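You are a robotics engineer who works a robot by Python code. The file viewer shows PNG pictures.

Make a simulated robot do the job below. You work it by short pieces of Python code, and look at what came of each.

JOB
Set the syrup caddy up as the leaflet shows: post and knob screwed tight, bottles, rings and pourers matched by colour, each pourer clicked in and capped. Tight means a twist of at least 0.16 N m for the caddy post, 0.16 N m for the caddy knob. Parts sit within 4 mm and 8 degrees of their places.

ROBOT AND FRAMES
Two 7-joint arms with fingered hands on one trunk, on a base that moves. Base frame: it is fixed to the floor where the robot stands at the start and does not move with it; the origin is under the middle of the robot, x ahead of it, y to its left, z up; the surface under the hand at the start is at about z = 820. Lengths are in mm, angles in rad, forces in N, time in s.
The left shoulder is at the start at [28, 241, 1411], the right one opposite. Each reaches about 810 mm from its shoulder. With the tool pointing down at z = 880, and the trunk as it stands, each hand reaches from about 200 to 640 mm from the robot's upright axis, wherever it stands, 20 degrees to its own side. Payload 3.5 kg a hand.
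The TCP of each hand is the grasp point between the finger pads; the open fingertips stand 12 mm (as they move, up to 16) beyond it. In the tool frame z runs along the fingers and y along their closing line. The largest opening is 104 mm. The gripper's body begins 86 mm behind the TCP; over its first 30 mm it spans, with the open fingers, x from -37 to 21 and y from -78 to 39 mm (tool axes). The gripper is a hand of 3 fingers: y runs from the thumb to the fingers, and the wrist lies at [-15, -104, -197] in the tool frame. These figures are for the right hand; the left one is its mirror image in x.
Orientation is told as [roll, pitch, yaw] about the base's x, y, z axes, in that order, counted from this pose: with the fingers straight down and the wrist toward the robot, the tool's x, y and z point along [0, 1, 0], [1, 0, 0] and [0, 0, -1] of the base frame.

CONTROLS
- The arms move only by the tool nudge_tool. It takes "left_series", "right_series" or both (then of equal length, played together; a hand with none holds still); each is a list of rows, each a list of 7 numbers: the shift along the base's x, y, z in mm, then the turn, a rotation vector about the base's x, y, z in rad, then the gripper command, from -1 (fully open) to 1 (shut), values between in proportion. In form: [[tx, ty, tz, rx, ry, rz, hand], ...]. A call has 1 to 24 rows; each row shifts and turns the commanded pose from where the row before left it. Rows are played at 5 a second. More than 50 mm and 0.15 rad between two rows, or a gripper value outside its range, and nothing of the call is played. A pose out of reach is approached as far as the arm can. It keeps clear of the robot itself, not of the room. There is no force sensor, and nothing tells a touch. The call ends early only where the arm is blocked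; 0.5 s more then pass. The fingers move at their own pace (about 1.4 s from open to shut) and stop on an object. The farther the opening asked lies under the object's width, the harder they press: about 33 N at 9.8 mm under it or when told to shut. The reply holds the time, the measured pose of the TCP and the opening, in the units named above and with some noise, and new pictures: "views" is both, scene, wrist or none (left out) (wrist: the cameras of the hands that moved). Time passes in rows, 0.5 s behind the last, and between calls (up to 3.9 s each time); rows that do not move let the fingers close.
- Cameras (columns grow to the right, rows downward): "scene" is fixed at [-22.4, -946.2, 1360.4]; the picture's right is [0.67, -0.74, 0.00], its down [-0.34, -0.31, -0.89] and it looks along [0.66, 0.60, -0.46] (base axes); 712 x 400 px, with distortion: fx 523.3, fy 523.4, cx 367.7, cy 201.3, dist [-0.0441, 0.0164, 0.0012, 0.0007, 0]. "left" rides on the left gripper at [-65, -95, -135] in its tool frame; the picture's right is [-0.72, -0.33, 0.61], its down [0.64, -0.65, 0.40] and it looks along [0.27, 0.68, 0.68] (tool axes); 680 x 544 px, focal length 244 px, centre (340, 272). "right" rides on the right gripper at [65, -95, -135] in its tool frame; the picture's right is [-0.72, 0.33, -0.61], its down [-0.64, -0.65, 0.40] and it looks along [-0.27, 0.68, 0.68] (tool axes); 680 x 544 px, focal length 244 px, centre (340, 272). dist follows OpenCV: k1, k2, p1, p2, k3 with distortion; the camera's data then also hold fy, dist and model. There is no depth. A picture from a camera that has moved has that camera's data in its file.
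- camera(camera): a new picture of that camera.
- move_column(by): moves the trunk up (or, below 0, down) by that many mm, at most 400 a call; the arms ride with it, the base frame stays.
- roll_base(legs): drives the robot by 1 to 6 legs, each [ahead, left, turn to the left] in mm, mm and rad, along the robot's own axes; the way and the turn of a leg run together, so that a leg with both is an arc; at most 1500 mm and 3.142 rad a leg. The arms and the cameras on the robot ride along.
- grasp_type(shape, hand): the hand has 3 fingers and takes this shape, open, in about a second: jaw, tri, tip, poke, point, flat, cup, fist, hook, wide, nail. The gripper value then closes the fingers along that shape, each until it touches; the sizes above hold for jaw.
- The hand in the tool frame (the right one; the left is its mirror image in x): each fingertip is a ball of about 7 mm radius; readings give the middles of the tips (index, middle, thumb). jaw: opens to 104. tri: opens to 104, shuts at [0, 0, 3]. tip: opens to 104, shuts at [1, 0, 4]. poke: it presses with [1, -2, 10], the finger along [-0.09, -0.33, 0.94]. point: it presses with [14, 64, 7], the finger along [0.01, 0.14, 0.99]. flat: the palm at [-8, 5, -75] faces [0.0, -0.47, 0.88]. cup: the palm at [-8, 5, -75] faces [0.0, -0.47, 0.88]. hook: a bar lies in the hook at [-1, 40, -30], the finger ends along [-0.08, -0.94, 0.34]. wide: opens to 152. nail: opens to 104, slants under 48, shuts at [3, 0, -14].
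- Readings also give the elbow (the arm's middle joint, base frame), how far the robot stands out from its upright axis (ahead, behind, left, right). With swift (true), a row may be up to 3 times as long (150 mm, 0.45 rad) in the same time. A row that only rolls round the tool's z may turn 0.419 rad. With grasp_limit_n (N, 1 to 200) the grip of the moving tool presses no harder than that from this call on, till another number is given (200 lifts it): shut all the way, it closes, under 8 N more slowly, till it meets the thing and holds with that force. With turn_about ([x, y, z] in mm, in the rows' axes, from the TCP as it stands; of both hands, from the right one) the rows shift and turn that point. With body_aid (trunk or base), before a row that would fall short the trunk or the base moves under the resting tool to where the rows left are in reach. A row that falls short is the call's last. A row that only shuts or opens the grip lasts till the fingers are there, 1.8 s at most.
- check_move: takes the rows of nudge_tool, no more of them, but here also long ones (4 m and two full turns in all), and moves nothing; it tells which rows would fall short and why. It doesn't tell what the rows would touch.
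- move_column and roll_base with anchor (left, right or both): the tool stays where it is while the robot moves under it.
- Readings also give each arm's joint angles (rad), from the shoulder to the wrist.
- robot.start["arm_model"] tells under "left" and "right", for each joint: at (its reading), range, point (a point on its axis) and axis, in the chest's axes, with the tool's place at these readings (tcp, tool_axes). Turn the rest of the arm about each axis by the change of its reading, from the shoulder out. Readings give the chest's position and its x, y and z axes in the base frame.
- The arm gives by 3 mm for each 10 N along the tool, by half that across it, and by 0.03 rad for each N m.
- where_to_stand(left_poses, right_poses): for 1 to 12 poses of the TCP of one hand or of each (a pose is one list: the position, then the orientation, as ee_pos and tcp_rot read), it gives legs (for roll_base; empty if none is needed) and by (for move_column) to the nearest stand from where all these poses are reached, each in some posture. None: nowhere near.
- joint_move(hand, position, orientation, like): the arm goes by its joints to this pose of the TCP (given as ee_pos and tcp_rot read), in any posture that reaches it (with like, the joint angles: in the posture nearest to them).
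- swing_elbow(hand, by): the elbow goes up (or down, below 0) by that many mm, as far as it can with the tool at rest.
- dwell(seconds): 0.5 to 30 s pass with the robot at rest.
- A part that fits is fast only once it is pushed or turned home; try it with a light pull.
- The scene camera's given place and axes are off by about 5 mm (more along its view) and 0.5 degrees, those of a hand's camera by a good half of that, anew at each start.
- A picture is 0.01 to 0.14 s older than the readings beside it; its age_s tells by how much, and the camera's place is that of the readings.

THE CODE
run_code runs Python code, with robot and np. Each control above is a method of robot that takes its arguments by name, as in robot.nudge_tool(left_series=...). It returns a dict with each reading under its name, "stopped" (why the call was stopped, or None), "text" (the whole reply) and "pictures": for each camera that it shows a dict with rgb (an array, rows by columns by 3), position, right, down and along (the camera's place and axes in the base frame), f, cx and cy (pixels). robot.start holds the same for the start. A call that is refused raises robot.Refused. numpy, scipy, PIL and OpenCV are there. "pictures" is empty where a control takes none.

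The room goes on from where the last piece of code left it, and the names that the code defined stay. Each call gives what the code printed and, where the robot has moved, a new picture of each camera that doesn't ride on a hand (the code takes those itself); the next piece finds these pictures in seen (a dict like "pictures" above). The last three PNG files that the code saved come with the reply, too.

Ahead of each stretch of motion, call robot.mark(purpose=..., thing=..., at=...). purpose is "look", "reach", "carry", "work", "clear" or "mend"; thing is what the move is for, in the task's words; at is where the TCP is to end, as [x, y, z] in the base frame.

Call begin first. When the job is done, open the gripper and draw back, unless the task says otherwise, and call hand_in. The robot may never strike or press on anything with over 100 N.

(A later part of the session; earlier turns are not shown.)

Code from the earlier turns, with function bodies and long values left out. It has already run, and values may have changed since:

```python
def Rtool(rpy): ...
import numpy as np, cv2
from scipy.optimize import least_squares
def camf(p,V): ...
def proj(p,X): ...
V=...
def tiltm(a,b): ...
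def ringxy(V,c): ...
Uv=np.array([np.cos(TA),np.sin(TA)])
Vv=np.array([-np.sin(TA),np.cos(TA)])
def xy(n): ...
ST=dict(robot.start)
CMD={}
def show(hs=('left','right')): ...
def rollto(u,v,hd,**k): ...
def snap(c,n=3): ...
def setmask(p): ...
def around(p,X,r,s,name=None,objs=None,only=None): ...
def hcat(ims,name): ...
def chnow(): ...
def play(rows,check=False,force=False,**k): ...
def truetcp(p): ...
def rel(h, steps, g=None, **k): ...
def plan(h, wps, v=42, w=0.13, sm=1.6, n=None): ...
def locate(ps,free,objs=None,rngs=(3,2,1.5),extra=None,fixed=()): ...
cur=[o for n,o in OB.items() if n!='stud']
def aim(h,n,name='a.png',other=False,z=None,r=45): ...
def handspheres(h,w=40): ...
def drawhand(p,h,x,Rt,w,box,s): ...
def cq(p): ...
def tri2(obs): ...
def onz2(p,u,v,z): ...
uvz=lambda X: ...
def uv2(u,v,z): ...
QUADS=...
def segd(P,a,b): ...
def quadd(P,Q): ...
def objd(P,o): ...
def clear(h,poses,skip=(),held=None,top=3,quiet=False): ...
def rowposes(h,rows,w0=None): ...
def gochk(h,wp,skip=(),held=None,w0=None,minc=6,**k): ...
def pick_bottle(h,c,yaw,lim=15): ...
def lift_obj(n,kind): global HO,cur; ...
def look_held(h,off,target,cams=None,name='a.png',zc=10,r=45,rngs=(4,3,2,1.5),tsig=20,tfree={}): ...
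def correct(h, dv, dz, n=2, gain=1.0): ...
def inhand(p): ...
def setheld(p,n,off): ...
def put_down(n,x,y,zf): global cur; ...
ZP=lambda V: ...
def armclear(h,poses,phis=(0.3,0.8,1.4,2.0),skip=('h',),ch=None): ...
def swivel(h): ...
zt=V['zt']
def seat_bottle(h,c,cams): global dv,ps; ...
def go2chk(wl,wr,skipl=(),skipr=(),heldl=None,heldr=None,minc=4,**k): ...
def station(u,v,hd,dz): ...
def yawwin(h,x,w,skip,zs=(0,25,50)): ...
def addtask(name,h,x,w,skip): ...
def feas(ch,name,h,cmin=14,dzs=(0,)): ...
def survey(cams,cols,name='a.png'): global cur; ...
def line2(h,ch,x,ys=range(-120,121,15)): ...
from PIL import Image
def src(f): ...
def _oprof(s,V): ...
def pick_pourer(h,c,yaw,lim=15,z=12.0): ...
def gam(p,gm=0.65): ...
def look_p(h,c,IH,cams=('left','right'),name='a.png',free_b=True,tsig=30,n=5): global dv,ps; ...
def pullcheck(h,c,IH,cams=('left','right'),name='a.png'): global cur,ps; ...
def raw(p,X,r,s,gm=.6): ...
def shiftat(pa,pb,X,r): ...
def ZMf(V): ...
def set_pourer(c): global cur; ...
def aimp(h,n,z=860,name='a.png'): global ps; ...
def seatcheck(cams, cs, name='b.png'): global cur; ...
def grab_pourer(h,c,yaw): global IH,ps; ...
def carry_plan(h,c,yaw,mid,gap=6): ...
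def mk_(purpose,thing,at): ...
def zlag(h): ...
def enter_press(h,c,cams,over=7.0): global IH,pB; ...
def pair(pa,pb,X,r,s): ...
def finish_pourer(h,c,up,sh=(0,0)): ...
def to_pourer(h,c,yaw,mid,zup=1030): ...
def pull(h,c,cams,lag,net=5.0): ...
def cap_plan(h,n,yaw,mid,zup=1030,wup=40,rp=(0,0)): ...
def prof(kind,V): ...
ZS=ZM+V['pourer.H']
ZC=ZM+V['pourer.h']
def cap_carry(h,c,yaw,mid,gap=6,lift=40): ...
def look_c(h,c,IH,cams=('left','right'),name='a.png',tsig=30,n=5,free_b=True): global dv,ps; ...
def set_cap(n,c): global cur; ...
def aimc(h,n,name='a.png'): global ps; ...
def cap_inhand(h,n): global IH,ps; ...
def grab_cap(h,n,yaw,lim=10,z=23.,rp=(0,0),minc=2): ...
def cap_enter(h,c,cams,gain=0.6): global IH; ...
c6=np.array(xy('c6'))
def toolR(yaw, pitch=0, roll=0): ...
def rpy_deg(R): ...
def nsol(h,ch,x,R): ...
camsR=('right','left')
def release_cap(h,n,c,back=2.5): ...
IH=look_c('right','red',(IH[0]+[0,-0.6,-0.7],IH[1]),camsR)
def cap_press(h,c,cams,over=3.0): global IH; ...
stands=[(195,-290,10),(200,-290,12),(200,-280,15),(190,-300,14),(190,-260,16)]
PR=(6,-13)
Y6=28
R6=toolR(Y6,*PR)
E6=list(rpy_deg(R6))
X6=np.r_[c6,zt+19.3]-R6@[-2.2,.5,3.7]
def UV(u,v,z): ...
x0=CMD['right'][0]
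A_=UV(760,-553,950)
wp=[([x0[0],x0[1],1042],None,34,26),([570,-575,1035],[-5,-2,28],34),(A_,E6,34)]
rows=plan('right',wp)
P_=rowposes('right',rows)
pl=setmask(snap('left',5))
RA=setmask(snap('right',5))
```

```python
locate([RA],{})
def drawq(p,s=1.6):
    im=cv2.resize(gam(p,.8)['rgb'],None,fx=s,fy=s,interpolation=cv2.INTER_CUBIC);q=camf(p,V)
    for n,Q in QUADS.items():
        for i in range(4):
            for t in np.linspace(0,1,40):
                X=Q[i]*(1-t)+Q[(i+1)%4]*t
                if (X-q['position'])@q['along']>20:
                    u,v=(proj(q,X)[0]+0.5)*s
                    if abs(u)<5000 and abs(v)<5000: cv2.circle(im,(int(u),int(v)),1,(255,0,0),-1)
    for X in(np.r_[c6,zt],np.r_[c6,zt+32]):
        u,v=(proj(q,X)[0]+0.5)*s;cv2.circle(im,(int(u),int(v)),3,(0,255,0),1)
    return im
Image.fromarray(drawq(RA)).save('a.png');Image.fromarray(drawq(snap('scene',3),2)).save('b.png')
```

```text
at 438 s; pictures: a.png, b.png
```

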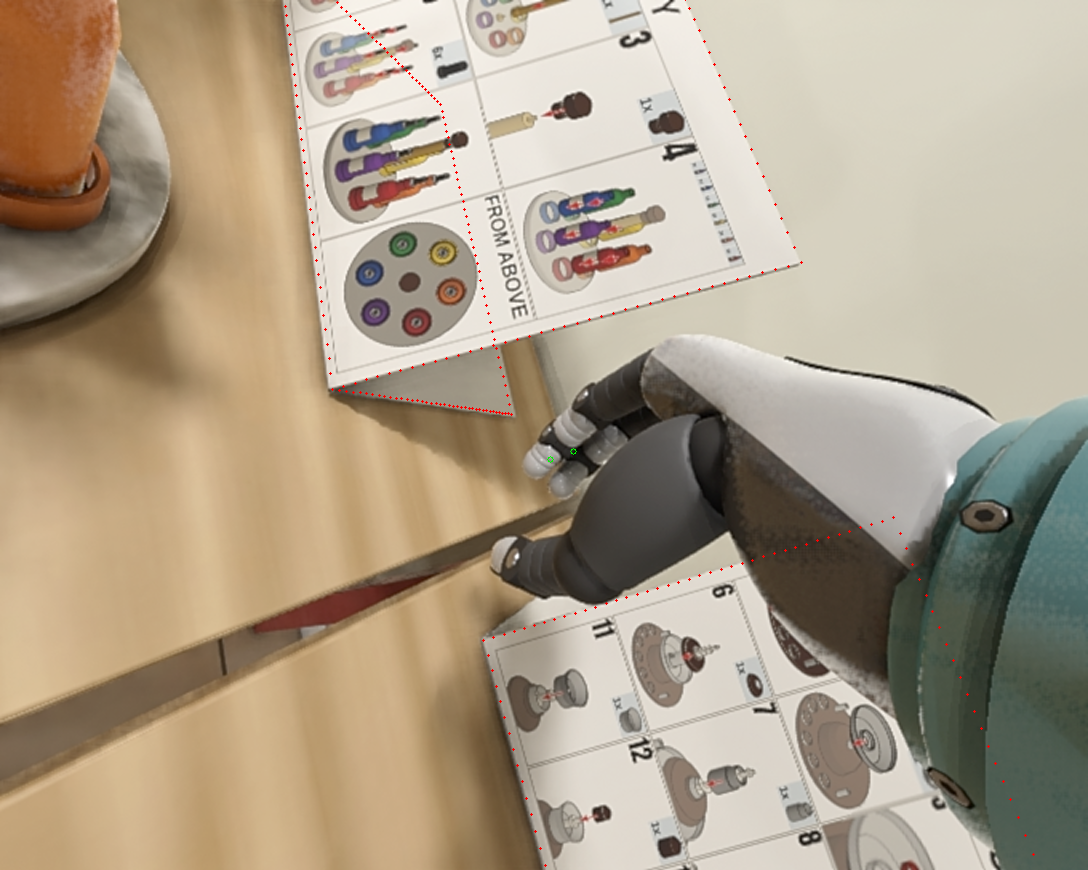

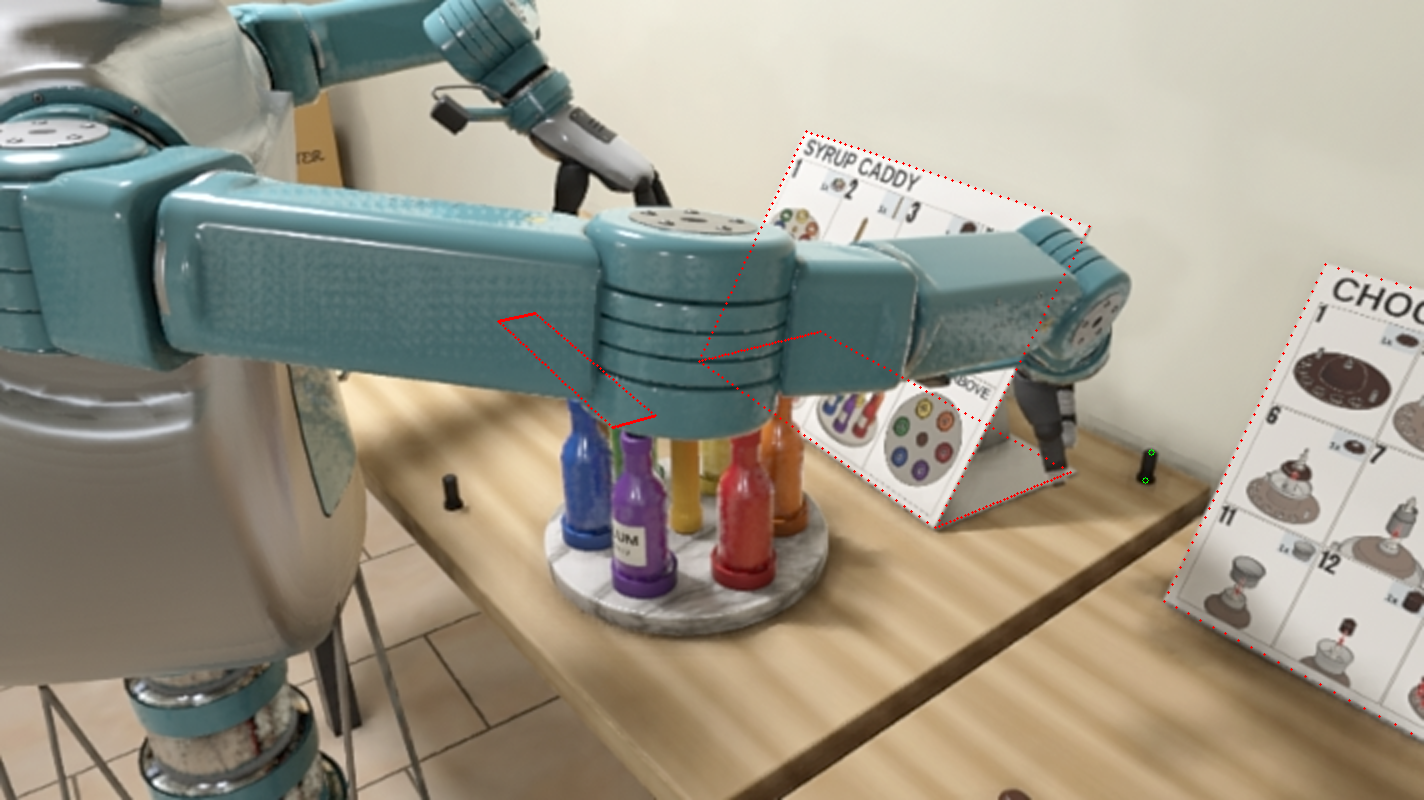

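```python
mk_('reach','cap',X6)
r=rollto(200,-290,14,anchor='both');show();x,y,th=ST['robot x, y, heading'];print(np.array([x,y])@Uv,np.array([x,y])@Vv,np.rad2deg(th),ST['chest position'],r.get('stopped'));print(r['text'][:300])
print(nsol('right',chnow(),X6,R6),swivel('left'),swivel('right'))
```

```text
left [ 539.1 -289.1 1048.4] [ -0.17   0.   -53.92] w 35.1 q [ 1.71  0.33 -1.45  2.01  1.31 -1.11  0.55] elb [ 424.   73. 1214.] err [0. 0. 0.]
right [ 676.5 -650.9  950.3] [-12.95  -6.19  30.25] w 34.1 q [ 1.95  1.79 -2.05  2.16  0.98 -0.71  0.27] elb [ 317. -833. 1184.] err [0. 0. 0.]
197.26663613961597 -288.20784907104866 14.78231111437524 [198.4, -303.9, 1210.1] None
time: 445.2
left_ee_pos: [539.1, -289.1, 1048.4]
left_tcp_rot: [-0.003, 0.0, -0.941]
left_grip_width: 35.1
left_shape: jaw
left_fingertips: [[-6.6, 24.8, 3.3], [10.7, 24.3, 3.7], [0.5, -25.9, 3.0]]
left_joint angles: [1.709, 0.325, -1.452, 2.011, 1.314, -1.11, 0.552]
left_elbow: [424.0, 72.7, 1213.5
(25, np.float64(554.4667059793578)) 1.61 1.54
at 445 s; pictures: scene
```

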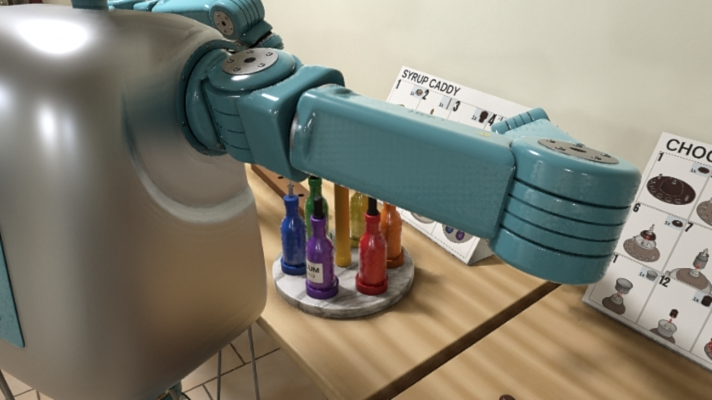

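```python
pl=setmask(snap('left',5));RB=setmask(snap('right',5));locate([pl,RB],{},rngs=(6,4,3,2))
print(truetcp(pl)[0]-ST['left_ee_pos'],truetcp(RB)[0]-ST['right_ee_pos'])
Image.fromarray(drawq(RB)).save('a.png');hcat([around(gam(pl),xy('cad')+[950],170,2)],'b.png')
H6=X6+[0,0,30]
wr=[(UV(830,-552,925),E6,34),(UV(925,-546,893),E6,34,36),(UV(975,-523,882),E6,34,26),(H6,E6,34,16)]
xl=CMD['left'][0];wl=[([548,-225,1040],-64,35,14)]
n=len(plan('right',wr));rr=plan('right',wr);rl=plan('left',wl,n=n);P_=rowposes('right',rr)
clear('right',P_,top=6);print(armclear('right',P_[::2],phis=(0.8,1.2,1.6,2.0)));clear('left',rowposes('left',rl));print(play({'left':rl,'right':rr},True),n)
```

```text
[1.96 1.46 0.05] [-0.68  0.48 -0.02]
clear: [('c6', 16.5, [900.0, -660.0, 873.0]), ('wall', 18.9, [900.0, -660.0, 873.0]), ('leaflet', 33.0, [900.0, -660.0, 873.0]), ('choc', 36.3, [900.0, -660.0, 873.0]), ('table', 39.5, [900.0, -660.0, 873.0]), ('leafbase', 75.6, [873.0, -666.0, 884.0])]
{0.8: ('choc', 51), 1.2: ('choc', 51), 1.6: ('choc', 51), 2.0: ('choc', 51)}
clear: [('cs_green', 31.3, [539.0, -288.0, 1048.0]), ('ps_green', 37.4, [539.0, -288.0, 1048.0]), ('knob', 60.3, [539.0, -288.0, 1048.0])]
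every row is in reach
left fingertips at the last pose, as now bent (base frame): [[554.0, -249.0, 1036.0], [569.0, -242.0, 1036.0], [537.0, -201.0, 1037.0]]
right fingertips at the last pose, as now bent (base frame): [[918.0, -643.0, 870.0], [926.0, -657.0, 874.0], [879.0, -672.0, 868.0]] 10
at 445 s; pictures: scene, a.png, b.png
```

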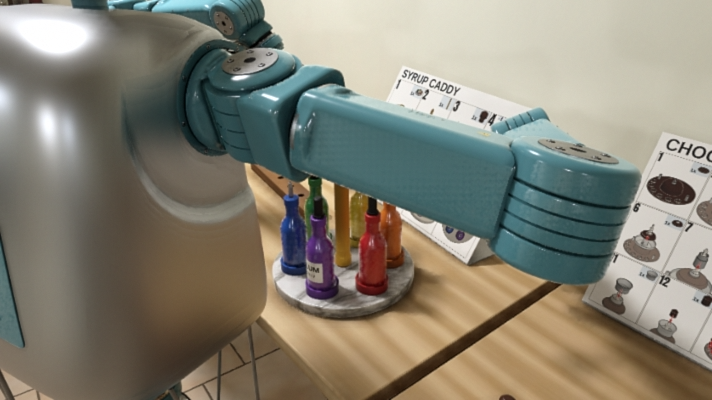

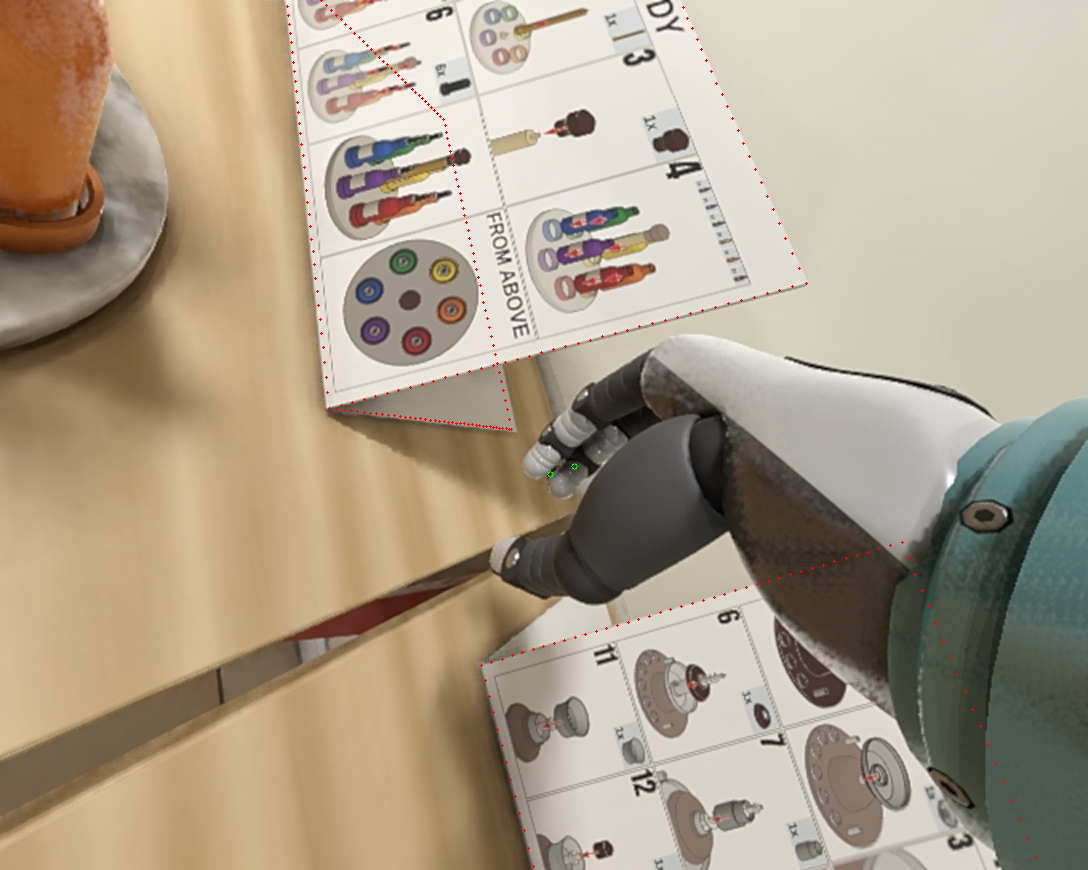

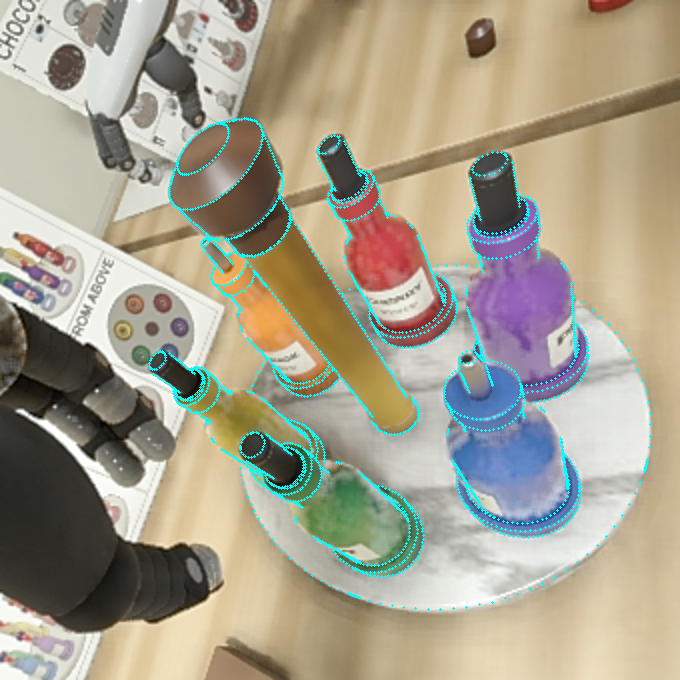

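```python
wr[0]=(UV(830,-552,925),E6,34,32);n=len(plan('right',wr));rr=plan('right',wr);rl=plan('left',wl,n=n)
play({'left':rl,'right':rr});show()
ps=[setmask(snap('right',5))];R6c=ps[0]
hcat([around(gam(ps[0],.5),xy('c6')+[838],60,5)],'c.png')
Image.fromarray(drawq(R6c)).save('b.png')
```

```text
left [ 548.5 -224.  1040.2] [ -0.06   0.23 -63.88] w 35.1 q [ 1.65  0.52 -1.41  1.98  1.52 -1.07  0.11] elb [ 390.  126. 1201.] err [0.5 1.  0.2]
right [ 898.5 -660.2  872.1] [-12.78  -5.5   29.22] w 34.1 q [ 1.52  0.98 -1.88  0.92  1.93 -0.39 -0.52] elb [ 521. -711. 1163.] err [-1.03 -0.51 -1.1 ]
at 448 s; pictures: scene, c.png, b.png
```

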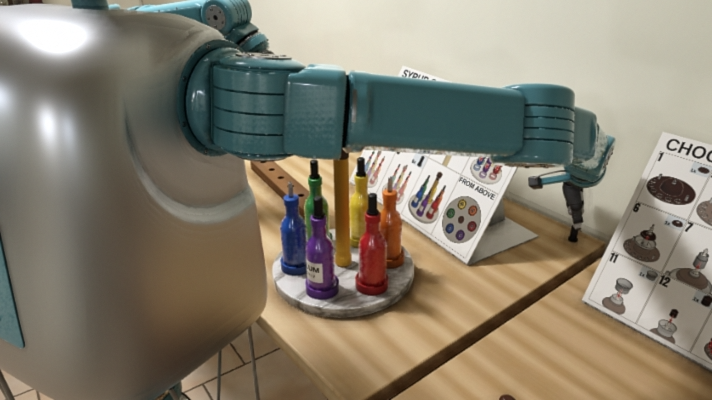

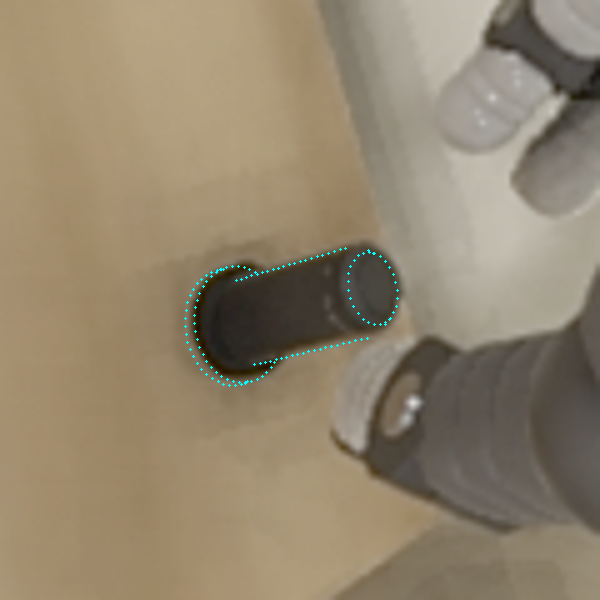

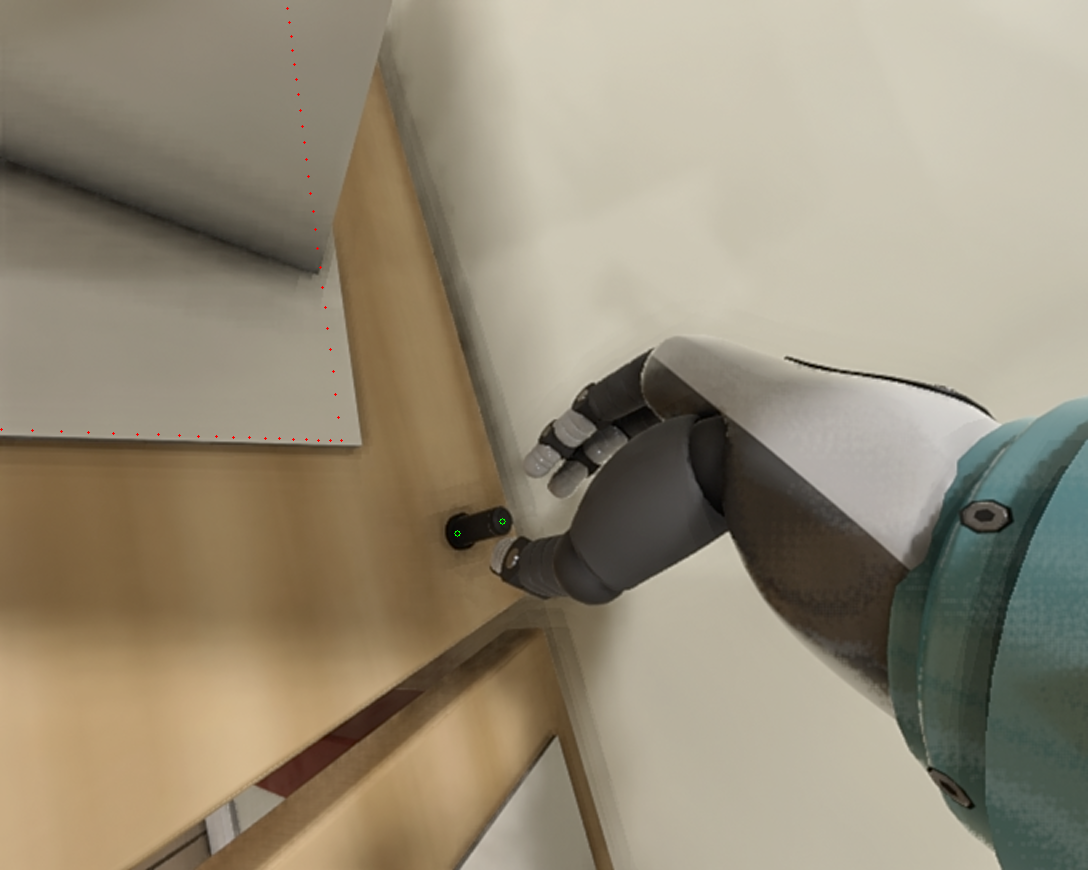

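```python
aimc('right','c6','b.png')
grab_cap('right','c6',E6[2],rp=E6[:2],z=22.5);print('cap tilt',V['h.a'],V['h.b'])
```

```text
c6 [ 902.64 -661.83] tcp [ 899.14 -659.71  872.95] vs reading [0.64 0.49 0.85]
clear: [('table', 9.3, [900.0, -660.0, 843.0]), ('wall', 18.6, [900.0, -660.0, 857.0]), ('choc', 25.1, [900.0, -660.0, 843.0])]
left [ 548.1 -223.5 1040.2] [  0.06   0.23 -63.88] w 35.1 q [ 1.64  0.52 -1.41  1.99  1.52 -1.07  0.11] elb [ 390.  126. 1201.] err [0.1 1.5 0.2]
right [ 901.2 -660.9  842.7] [-12.89  -5.56  29.28] w 6.9 q [ 1.4   0.92 -1.78  0.81  2.   -0.37 -0.65] elb [ 525. -698. 1142.] err [ 0.73 -1.27 -0.  ]
[[6.0, 7.5, 3.6], [-11.6, 11.1, 4.0], [-0.3, -11.5, 3.2]]
in tool [-0.97 -0.78 22.54] [-0.21  0.11 -0.97] [-0.76  0.89 -0.1 ]
cap tilt -9.4944420172704 5.048149515825072
at 450 s; pictures: scene, b.png, a.png
```

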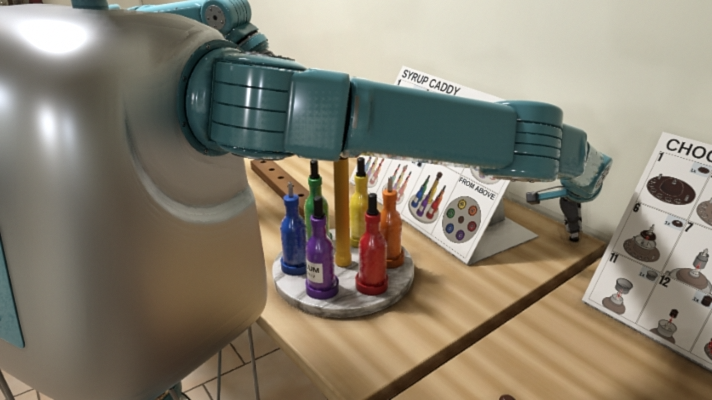

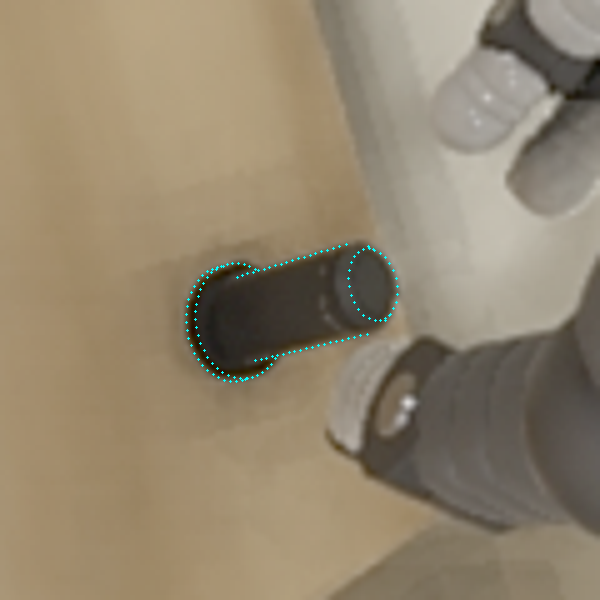

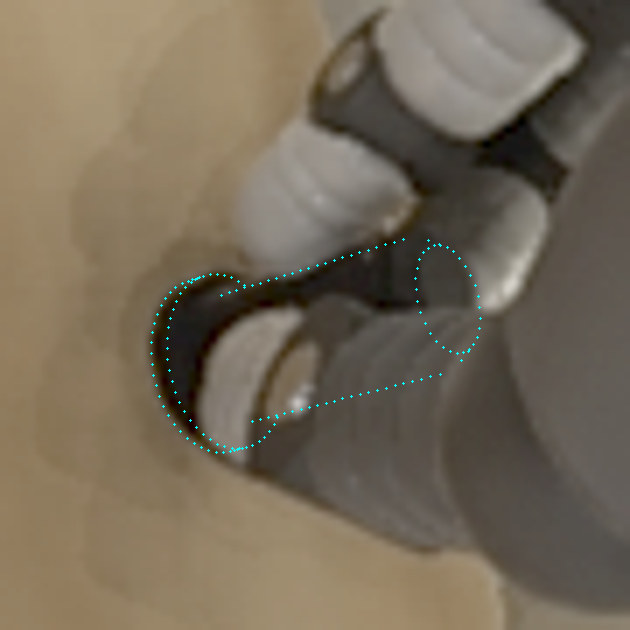

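```python
x0=CMD['right'][0];EO=[E6[0],E6[1],91.];RO=Rtool(np.deg2rad(EO));HO_=np.r_[xy('b_orange_s'),ZS+9]-RO@IH[0];print(HO_)
wp=[(x0+[0,0,26],None,None,16),(UV(925,-546,893),None,None,28),(UV(830,-553,930),None,None,36),(UV(750,-545,985),[E6[0],E6[1],42],None),([615,-540,1050],[E6[0],E6[1],80],None),(HO_+[0,0,12],EO,None,30),(HO_,EO,None,12)]
rows=plan('right',wp);P_=rowposes('right',rows,12);print(len(rows))
clear('right',P_[2:-6],skip=('h','table'),held=('cap',22.5),top=7);clear('right',P_[-6:],skip=('h','ps_orange'),held=('cap',22.5),top=4);print(armclear('right',P_[::2],phis=(0.8,1.2,1.6,2.0)),play({'right':rows},True))
```

```text
[ 569.97 -456.76 1035.57]
21
clear: [('wall', 24.4, [899.0, -659.0, 854.0]), ('choc', 30.1, [899.0, -659.0, 854.0]), ('ps_orange', 30.6, [586.0, -485.0, 1048.0]), ('leaflet', 33.0, [899.0, -659.0, 854.0]), ('knob', 48.0, [586.0, -485.0, 1048.0]), ('b_orange_s', 59.6, [586.0, -485.0, 1048.0]), ('leafbase', 65.0, [899.0, -659.0, 854.0])]
clear: [('knob', 15.8, [570.0, -457.0, 1036.0]), ('post', 37.3, [570.0, -457.0, 1036.0]), ('b_orange_s', 43.8, [570.0, -457.0, 1036.0]), ('cs_red', 60.9, [570.0, -457.0, 1036.0])]
{0.8: ('choc', 41), 1.2: ('choc', 41), 1.6: ('choc', 41), 2.0: ('choc', 41)} every row is in reach
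right fingertips at the last pose, as now bent (base frame): [[566.0, -450.0, 1031.0], [582.0, -446.0, 1035.0], [572.0, -469.0, 1032.0]]
at 450 s; pictures: scene
```

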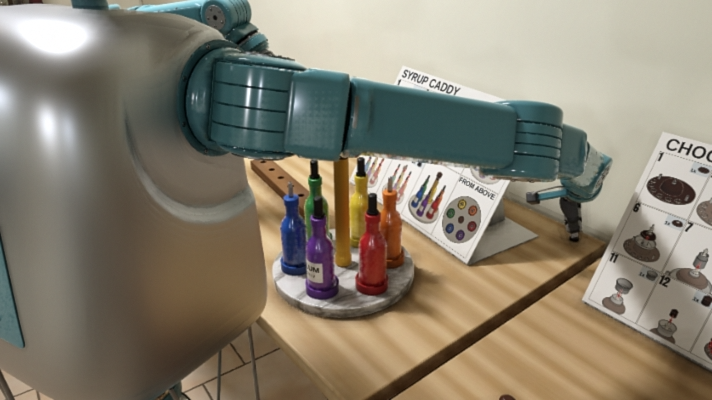

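```python
mk_('carry','cap',HO_-[0,0,36]);play({'right':rows});show();print(ST['right_fingertips'])
IH0=IH
IH=look_c('right','orange',(IH[0]+[0,-0.3,-0.6],IH[1]),camsR,tsig=70)
ps_keep=ps;sc=snap('scene',4);X=np.r_[xy('b_orange_s'),ZS+10];hcat([around(gam(sc),X,26,12)],'b.png')
```

```text
left [ 548.1 -223.6 1040.2] [  0.06   0.23 -63.88] w 35.1 q [ 1.65  0.52 -1.41  1.99  1.52 -1.08  0.11] elb [ 391.  125. 1197.] err [0.1 1.4 0.2]
right [ 572.4 -455.6 1035.5] [-13.29  -5.61  90.87] w 2.4 q [ 1.91  1.55 -1.72  2.38  1.83 -0.86 -0.64] elb [ 387. -814. 1208.] err [ 2.43  1.16 -0.07]
[[5.1, -0.4, 2.1], [-11.1, 10.4, 3.9], [0.1, -4.8, 1.5]]
cap-seat [ 4.21  0.5  36.78] over tip 9.7 tilt 19 -5 sd [0.33 0.36 0.25] in hand [-2.12 -0.37 21.64] [-0.22  0.08 -0.97] bottle [-1.18  0.33] tcp-cmd [ 3.09 -0.03 -0.45]
at 455 s; pictures: scene, a.png, b.png
```

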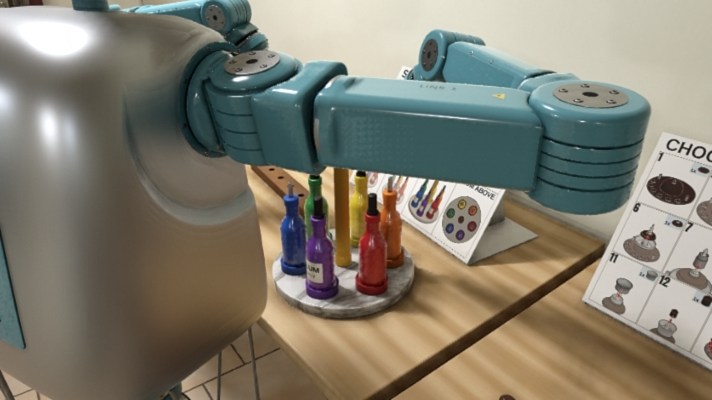

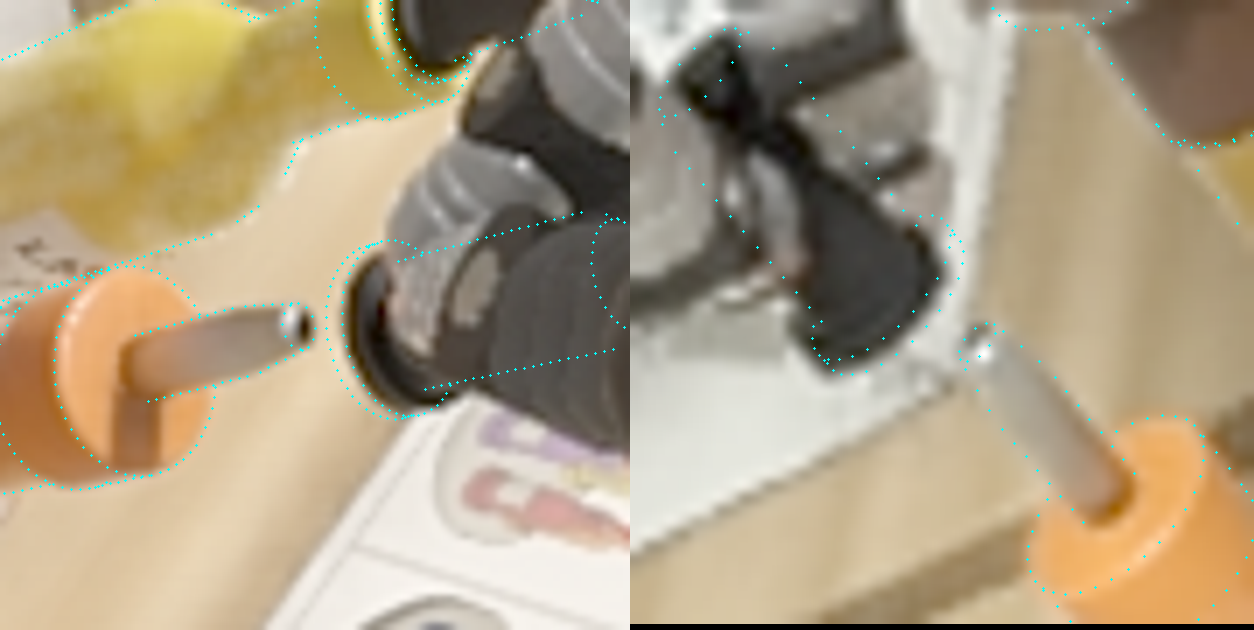

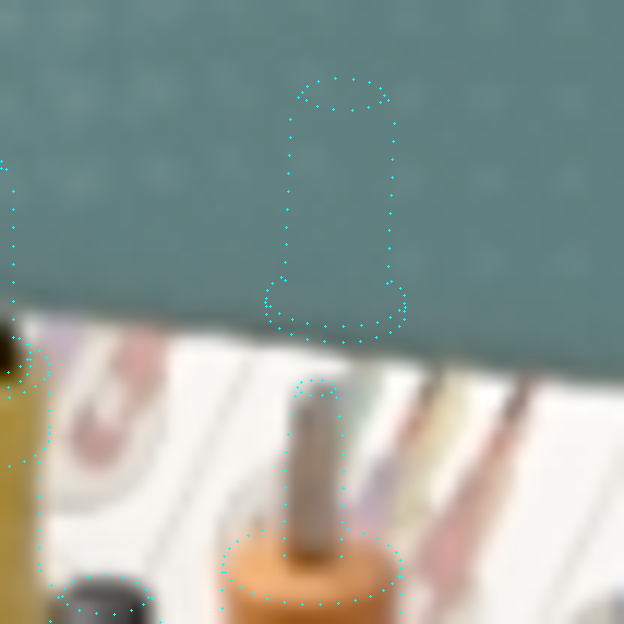

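```python
ps=[setmask(snap('right',6)),setmask(snap('left',6))]
locate(ps,{},objs=[o for o in cur if o.name!='h'])
X=np.r_[xy('b_orange_s'),ZS+22]
Image.fromarray(np.hstack([raw(ps[0],X,45,10,.5),raw(ps[1],X,25,18,.5)])).save('a.png')
for p in ps: print(p['cam'],proj(camf(p,V),X)[0].round(), ST['right_fingertips'])
Image.fromarray(np.hstack([cv2.resize(255*ps[0]['mask'],None,fx=1,fy=1),cv2.resize(255*ps[1]['mask'],None,fx=1,fy=1)])).save('b.png')
```

```text
right [326. 322.] [[5.1, -0.4, 2.1], [-11.1, 10.4, 3.9], [0.1, -4.8, 1.5]]
left [337. 151.] [[5.1, -0.4, 2.1], [-11.1, 10.4, 3.9], [0.1, -4.8, 1.5]]
at 455 s; pictures: a.png, b.png
```

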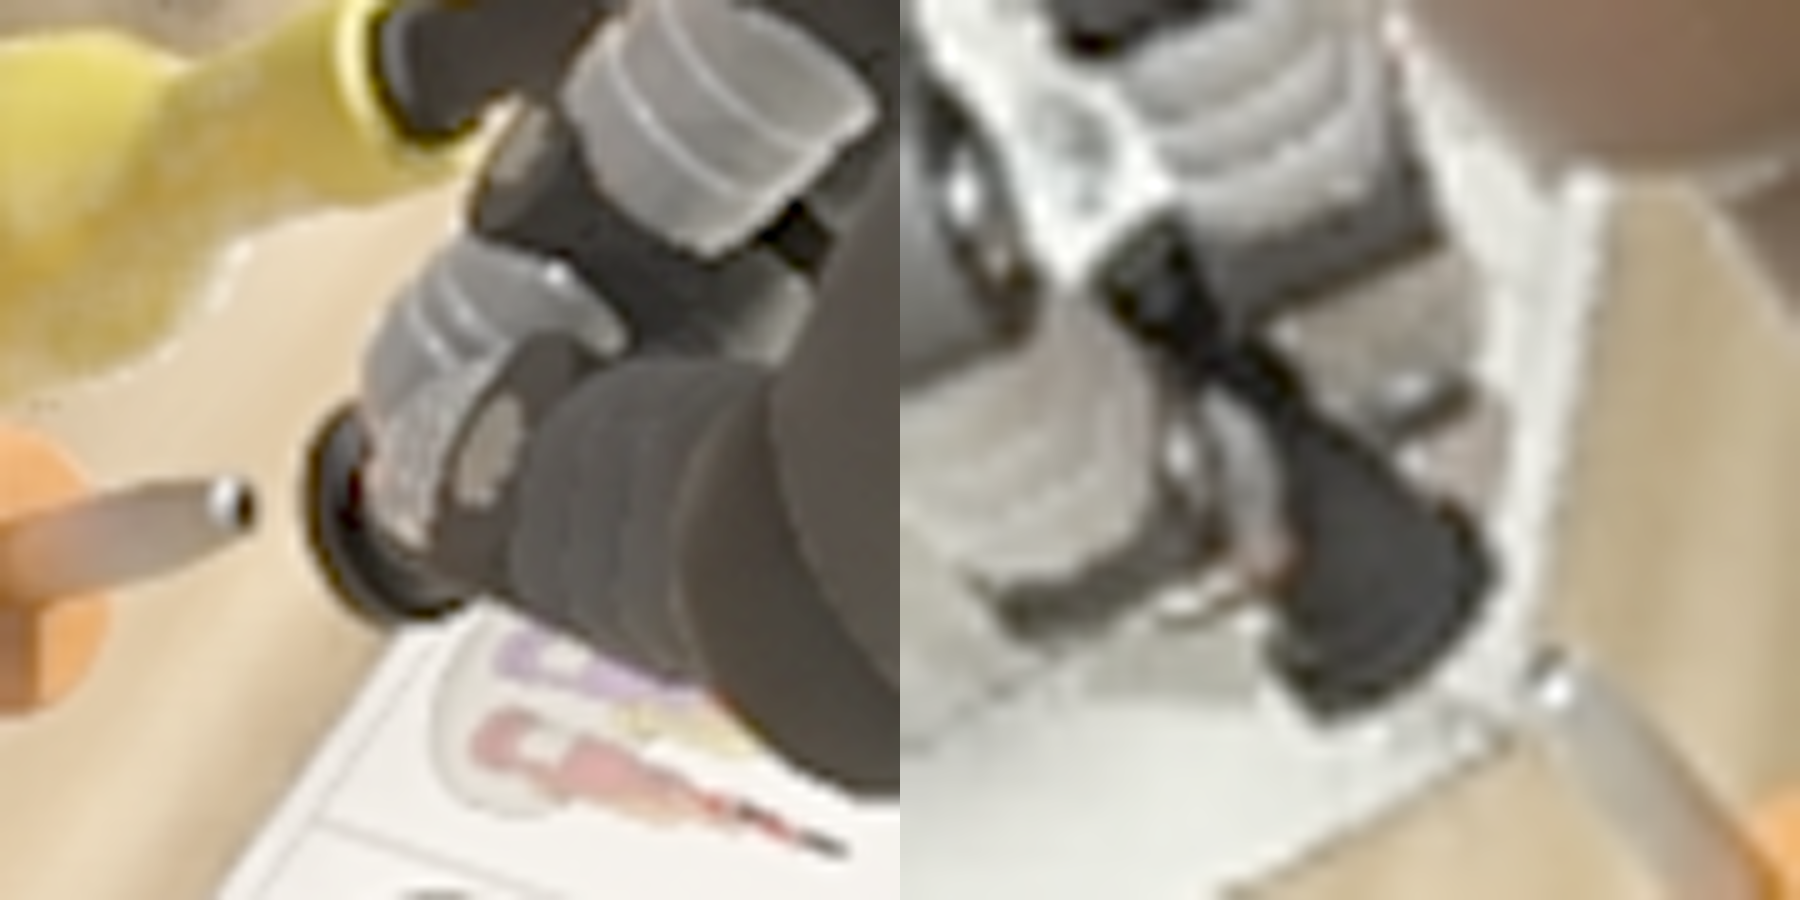

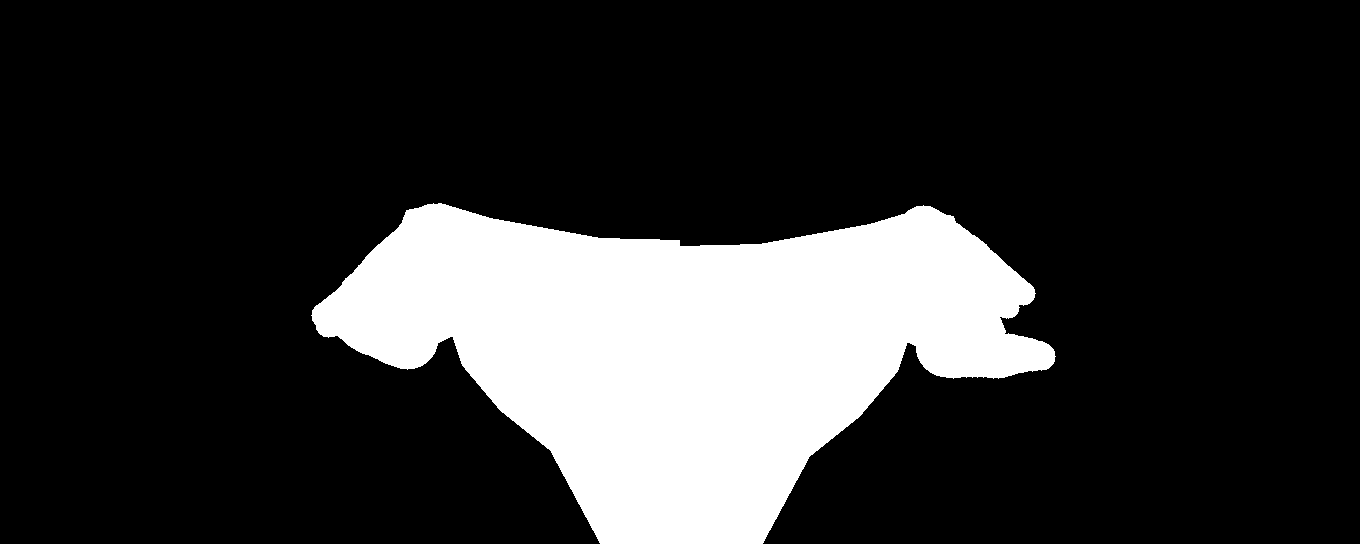

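```python
from scipy.spatial import ConvexHull
def px(c,r,s,pts,ox=0): return np.array([(c[0]-r+(x-ox+.5)/s-.5,c[1]-r+(y+.5)/s-.5) for x,y in pts])
fR=px((326,322),45,10,[(345,405),(312,440),(300,500),(312,560),(350,605),(400,625),(450,617)])
fL=px((337,151),25,18,[(1455,508),(1492,555),(1499,590),(1472,647),(1420,693),(1370,717),(1330,724),(1293,692),(1263,640)],900)
bL=px((337,151),25,18,[(1290,378),(1350,428),(1410,480)],900)
tL=px((337,151),25,18,[(1160,203),(1120,238),(1088,285),(1190,225)],900)
an=np.linspace(0,2*np.pi,48,endpoint=False)
def hd(q,t,circ,pts):
    Rm=tiltm(t[3],t[4]);P=np.concatenate([t[:3]+np.c_[r*np.cos(an),r*np.sin(an),np.full(48,z)]@Rm.T for r,z in circ]);e=ConvexHull(proj(q,P)).equations
    return (pts@e[:,:2].T+e[:,2]).max(1)
qR,qL=camf(ps[0],V),camf(ps[1],V);g_=lambda k:V['cap.'+k]
FL=[(g_('R'),0),(g_('R'),g_('h'))];BD=[(g_('r'),3),(g_('r'),g_('hc'))];TP=[(g_('r'),g_('hc')),(g_('rt'),g_('H'))]
def res(t): return np.r_[hd(qR,t,FL,fR)+t[5],hd(qL,t,FL,fL)+t[6],hd(qL,t,BD,bL)+t[6],(hd(qL,t,TP,tL)+t[6])*.6,(t[5]-.2)*2,(t[6]-.3)*2,t[3]/300,t[4]/300]
t0=np.array([V['h.x'],V['h.y'],V['h.z'],0,0,.2,.3]);s_=least_squares(res,t0,x_scale=[1,1,1,30,30,1,1],diff_step=None);t=s_.x
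print(t-np.r_[xy('b_orange_s'),ZC,0,0,0,0],s_.fun.round(1),np.sqrt(np.diag(np.linalg.inv(s_.jac.T@s_.jac)))*.4)
V.update({'h.x':t[0],'h.y':t[1],'h.z':t[2],'h.a':t[3],'h.b':t[4]});ih=inhand(ps[0]);print(ih,'axis at tips',ih[0]+ih[1]*(ih[0][2]-2.5)/-ih[1][2])
hcat([around(gam(ps[0],.5),X,40,10),around(gam(ps[1],.5),X,25,16)],'a.png')
```

```text
[  5.8    1.5   37.71 -26.4  -54.45   0.34   0.37] [-0.4 -0.1  0.4  0.7 -0.1 -0.7 -0.3 -0.2 -0.3  0.3  0.5  0.1 -0.2 -0.3 -0.5  1.2 -1.4 -0.4  0.4  0.7  0.1 -0.2  0.1  0.3  0.1 -0.1 -0.2] [ 0.2   0.27  0.19 30.53 24.31  0.15  0.11]
(array([-3.86,  0.71, 21.21]), array([-0.18,  0.13, -0.98])) axis at tips [-7.23  3.12  2.5 ]
at 455 s; pictures: a.png
```

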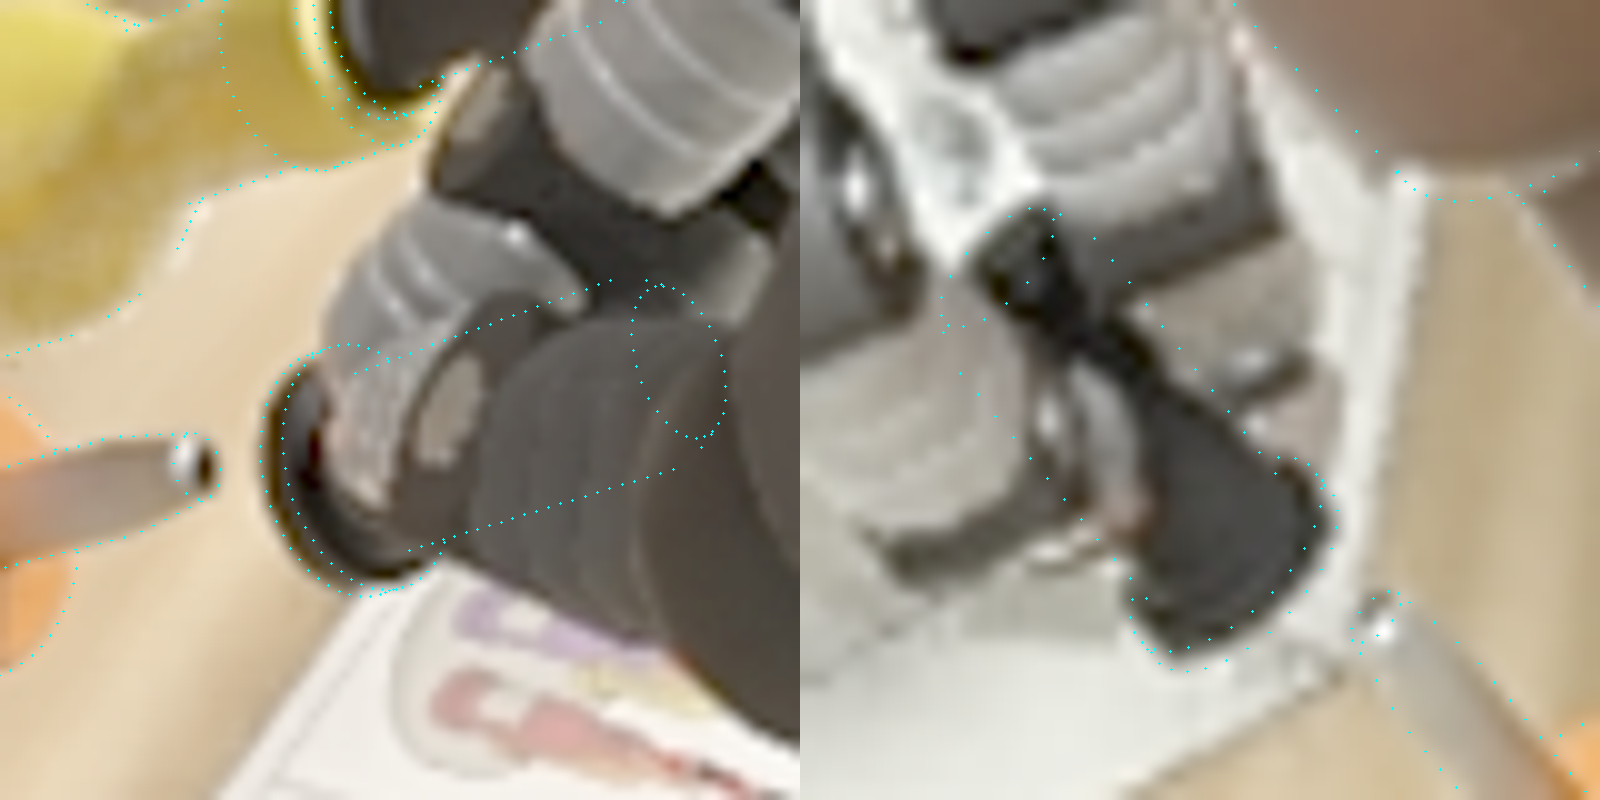

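```python
IH=ih;dv=t[:3]-np.r_[xy('b_orange_s'),ZC];pK=ps
rel('right',correct('right',dv,-6.5,3,0.4))
ps=[setmask(snap('right',3)),setmask(snap('left',3))];locate(ps,{'b_orange_s.x':.5,'b_orange_s.y':.5},objs=[o for o in cur if o.name!='h'])
setheld(ps[0],'h',IH);dv=np.array([V['h.x'],V['h.y'],V['h.z']])-np.r_[xy('b_orange_s'),ZC]
def blob(p):
    a=p['rgb'][312:345,306:326].astype(float).mean(2);return a
creep=shiftat(pK[0],ps[0],t[:3]+Rtool(np.deg2rad(EO))@np.array([6.,-4,0]),5)
print('dv',dv,'creep px',creep,ST['right_grip_width'],ST['right_fingertips'])
X=np.r_[xy('b_orange_s'),ZS+14];hcat([around(gam(ps[0],.5),X,40,10),around(gam(ps[1],.5),X,25,16)],'a.png')
if np.hypot(*dv[:2])<2.2 and np.hypot(*creep)<1.0 and dv[2]>28.5:
    dn=dv[2]-20.5;rel('right',[(-dv[0]*.8,-dv[1]*.8,-1.0)]+[(0,0,-(dn-1)/3)]*3)
    ps=[setmask(snap('right',3)),setmask(snap('left',3))];locate(ps,{'b_orange_s.x':.5,'b_orange_s.y':.5},objs=[o for o in cur if o.name!='h'])
    setheld(ps[0],'h',IH);dv=np.array([V['h.x'],V['h.y'],V['h.z']])-np.r_[xy('b_orange_s'),ZC];print('dv',dv,ST['right_grip_width'],ST['right_fingertips'])
    X=np.r_[xy('b_orange_s'),ZS+4];hcat([around(gam(ps[0],.5),X,40,10),around(gam(ps[1],.5),X,25,16)],'b.png')
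show()
```

```text
dv [-0.54 -0.84 31.71] creep px [-0.09 -1.76] 2.5 [[5.1, -0.4, 2.1], [-11.1, 10.4, 3.9], [0.1, -4.8, 1.5]]
left [ 548.1 -223.5 1040.1] [  0.06   0.23 -63.88] w 35.1 q [ 1.65  0.52 -1.41  1.99  1.52 -1.08  0.11] elb [ 391.  125. 1197.] err [0.1 1.5 0.1]
right [ 567.7 -459.7 1030.2] [-11.63  -6.02  90.64] w 2.5 q [ 1.89  1.57 -1.73  2.38  1.85 -0.86 -0.67] elb [ 384. -815. 1206.] err [ 3.1  -1.23  0.98]
at 456 s; pictures: scene, a.png
```

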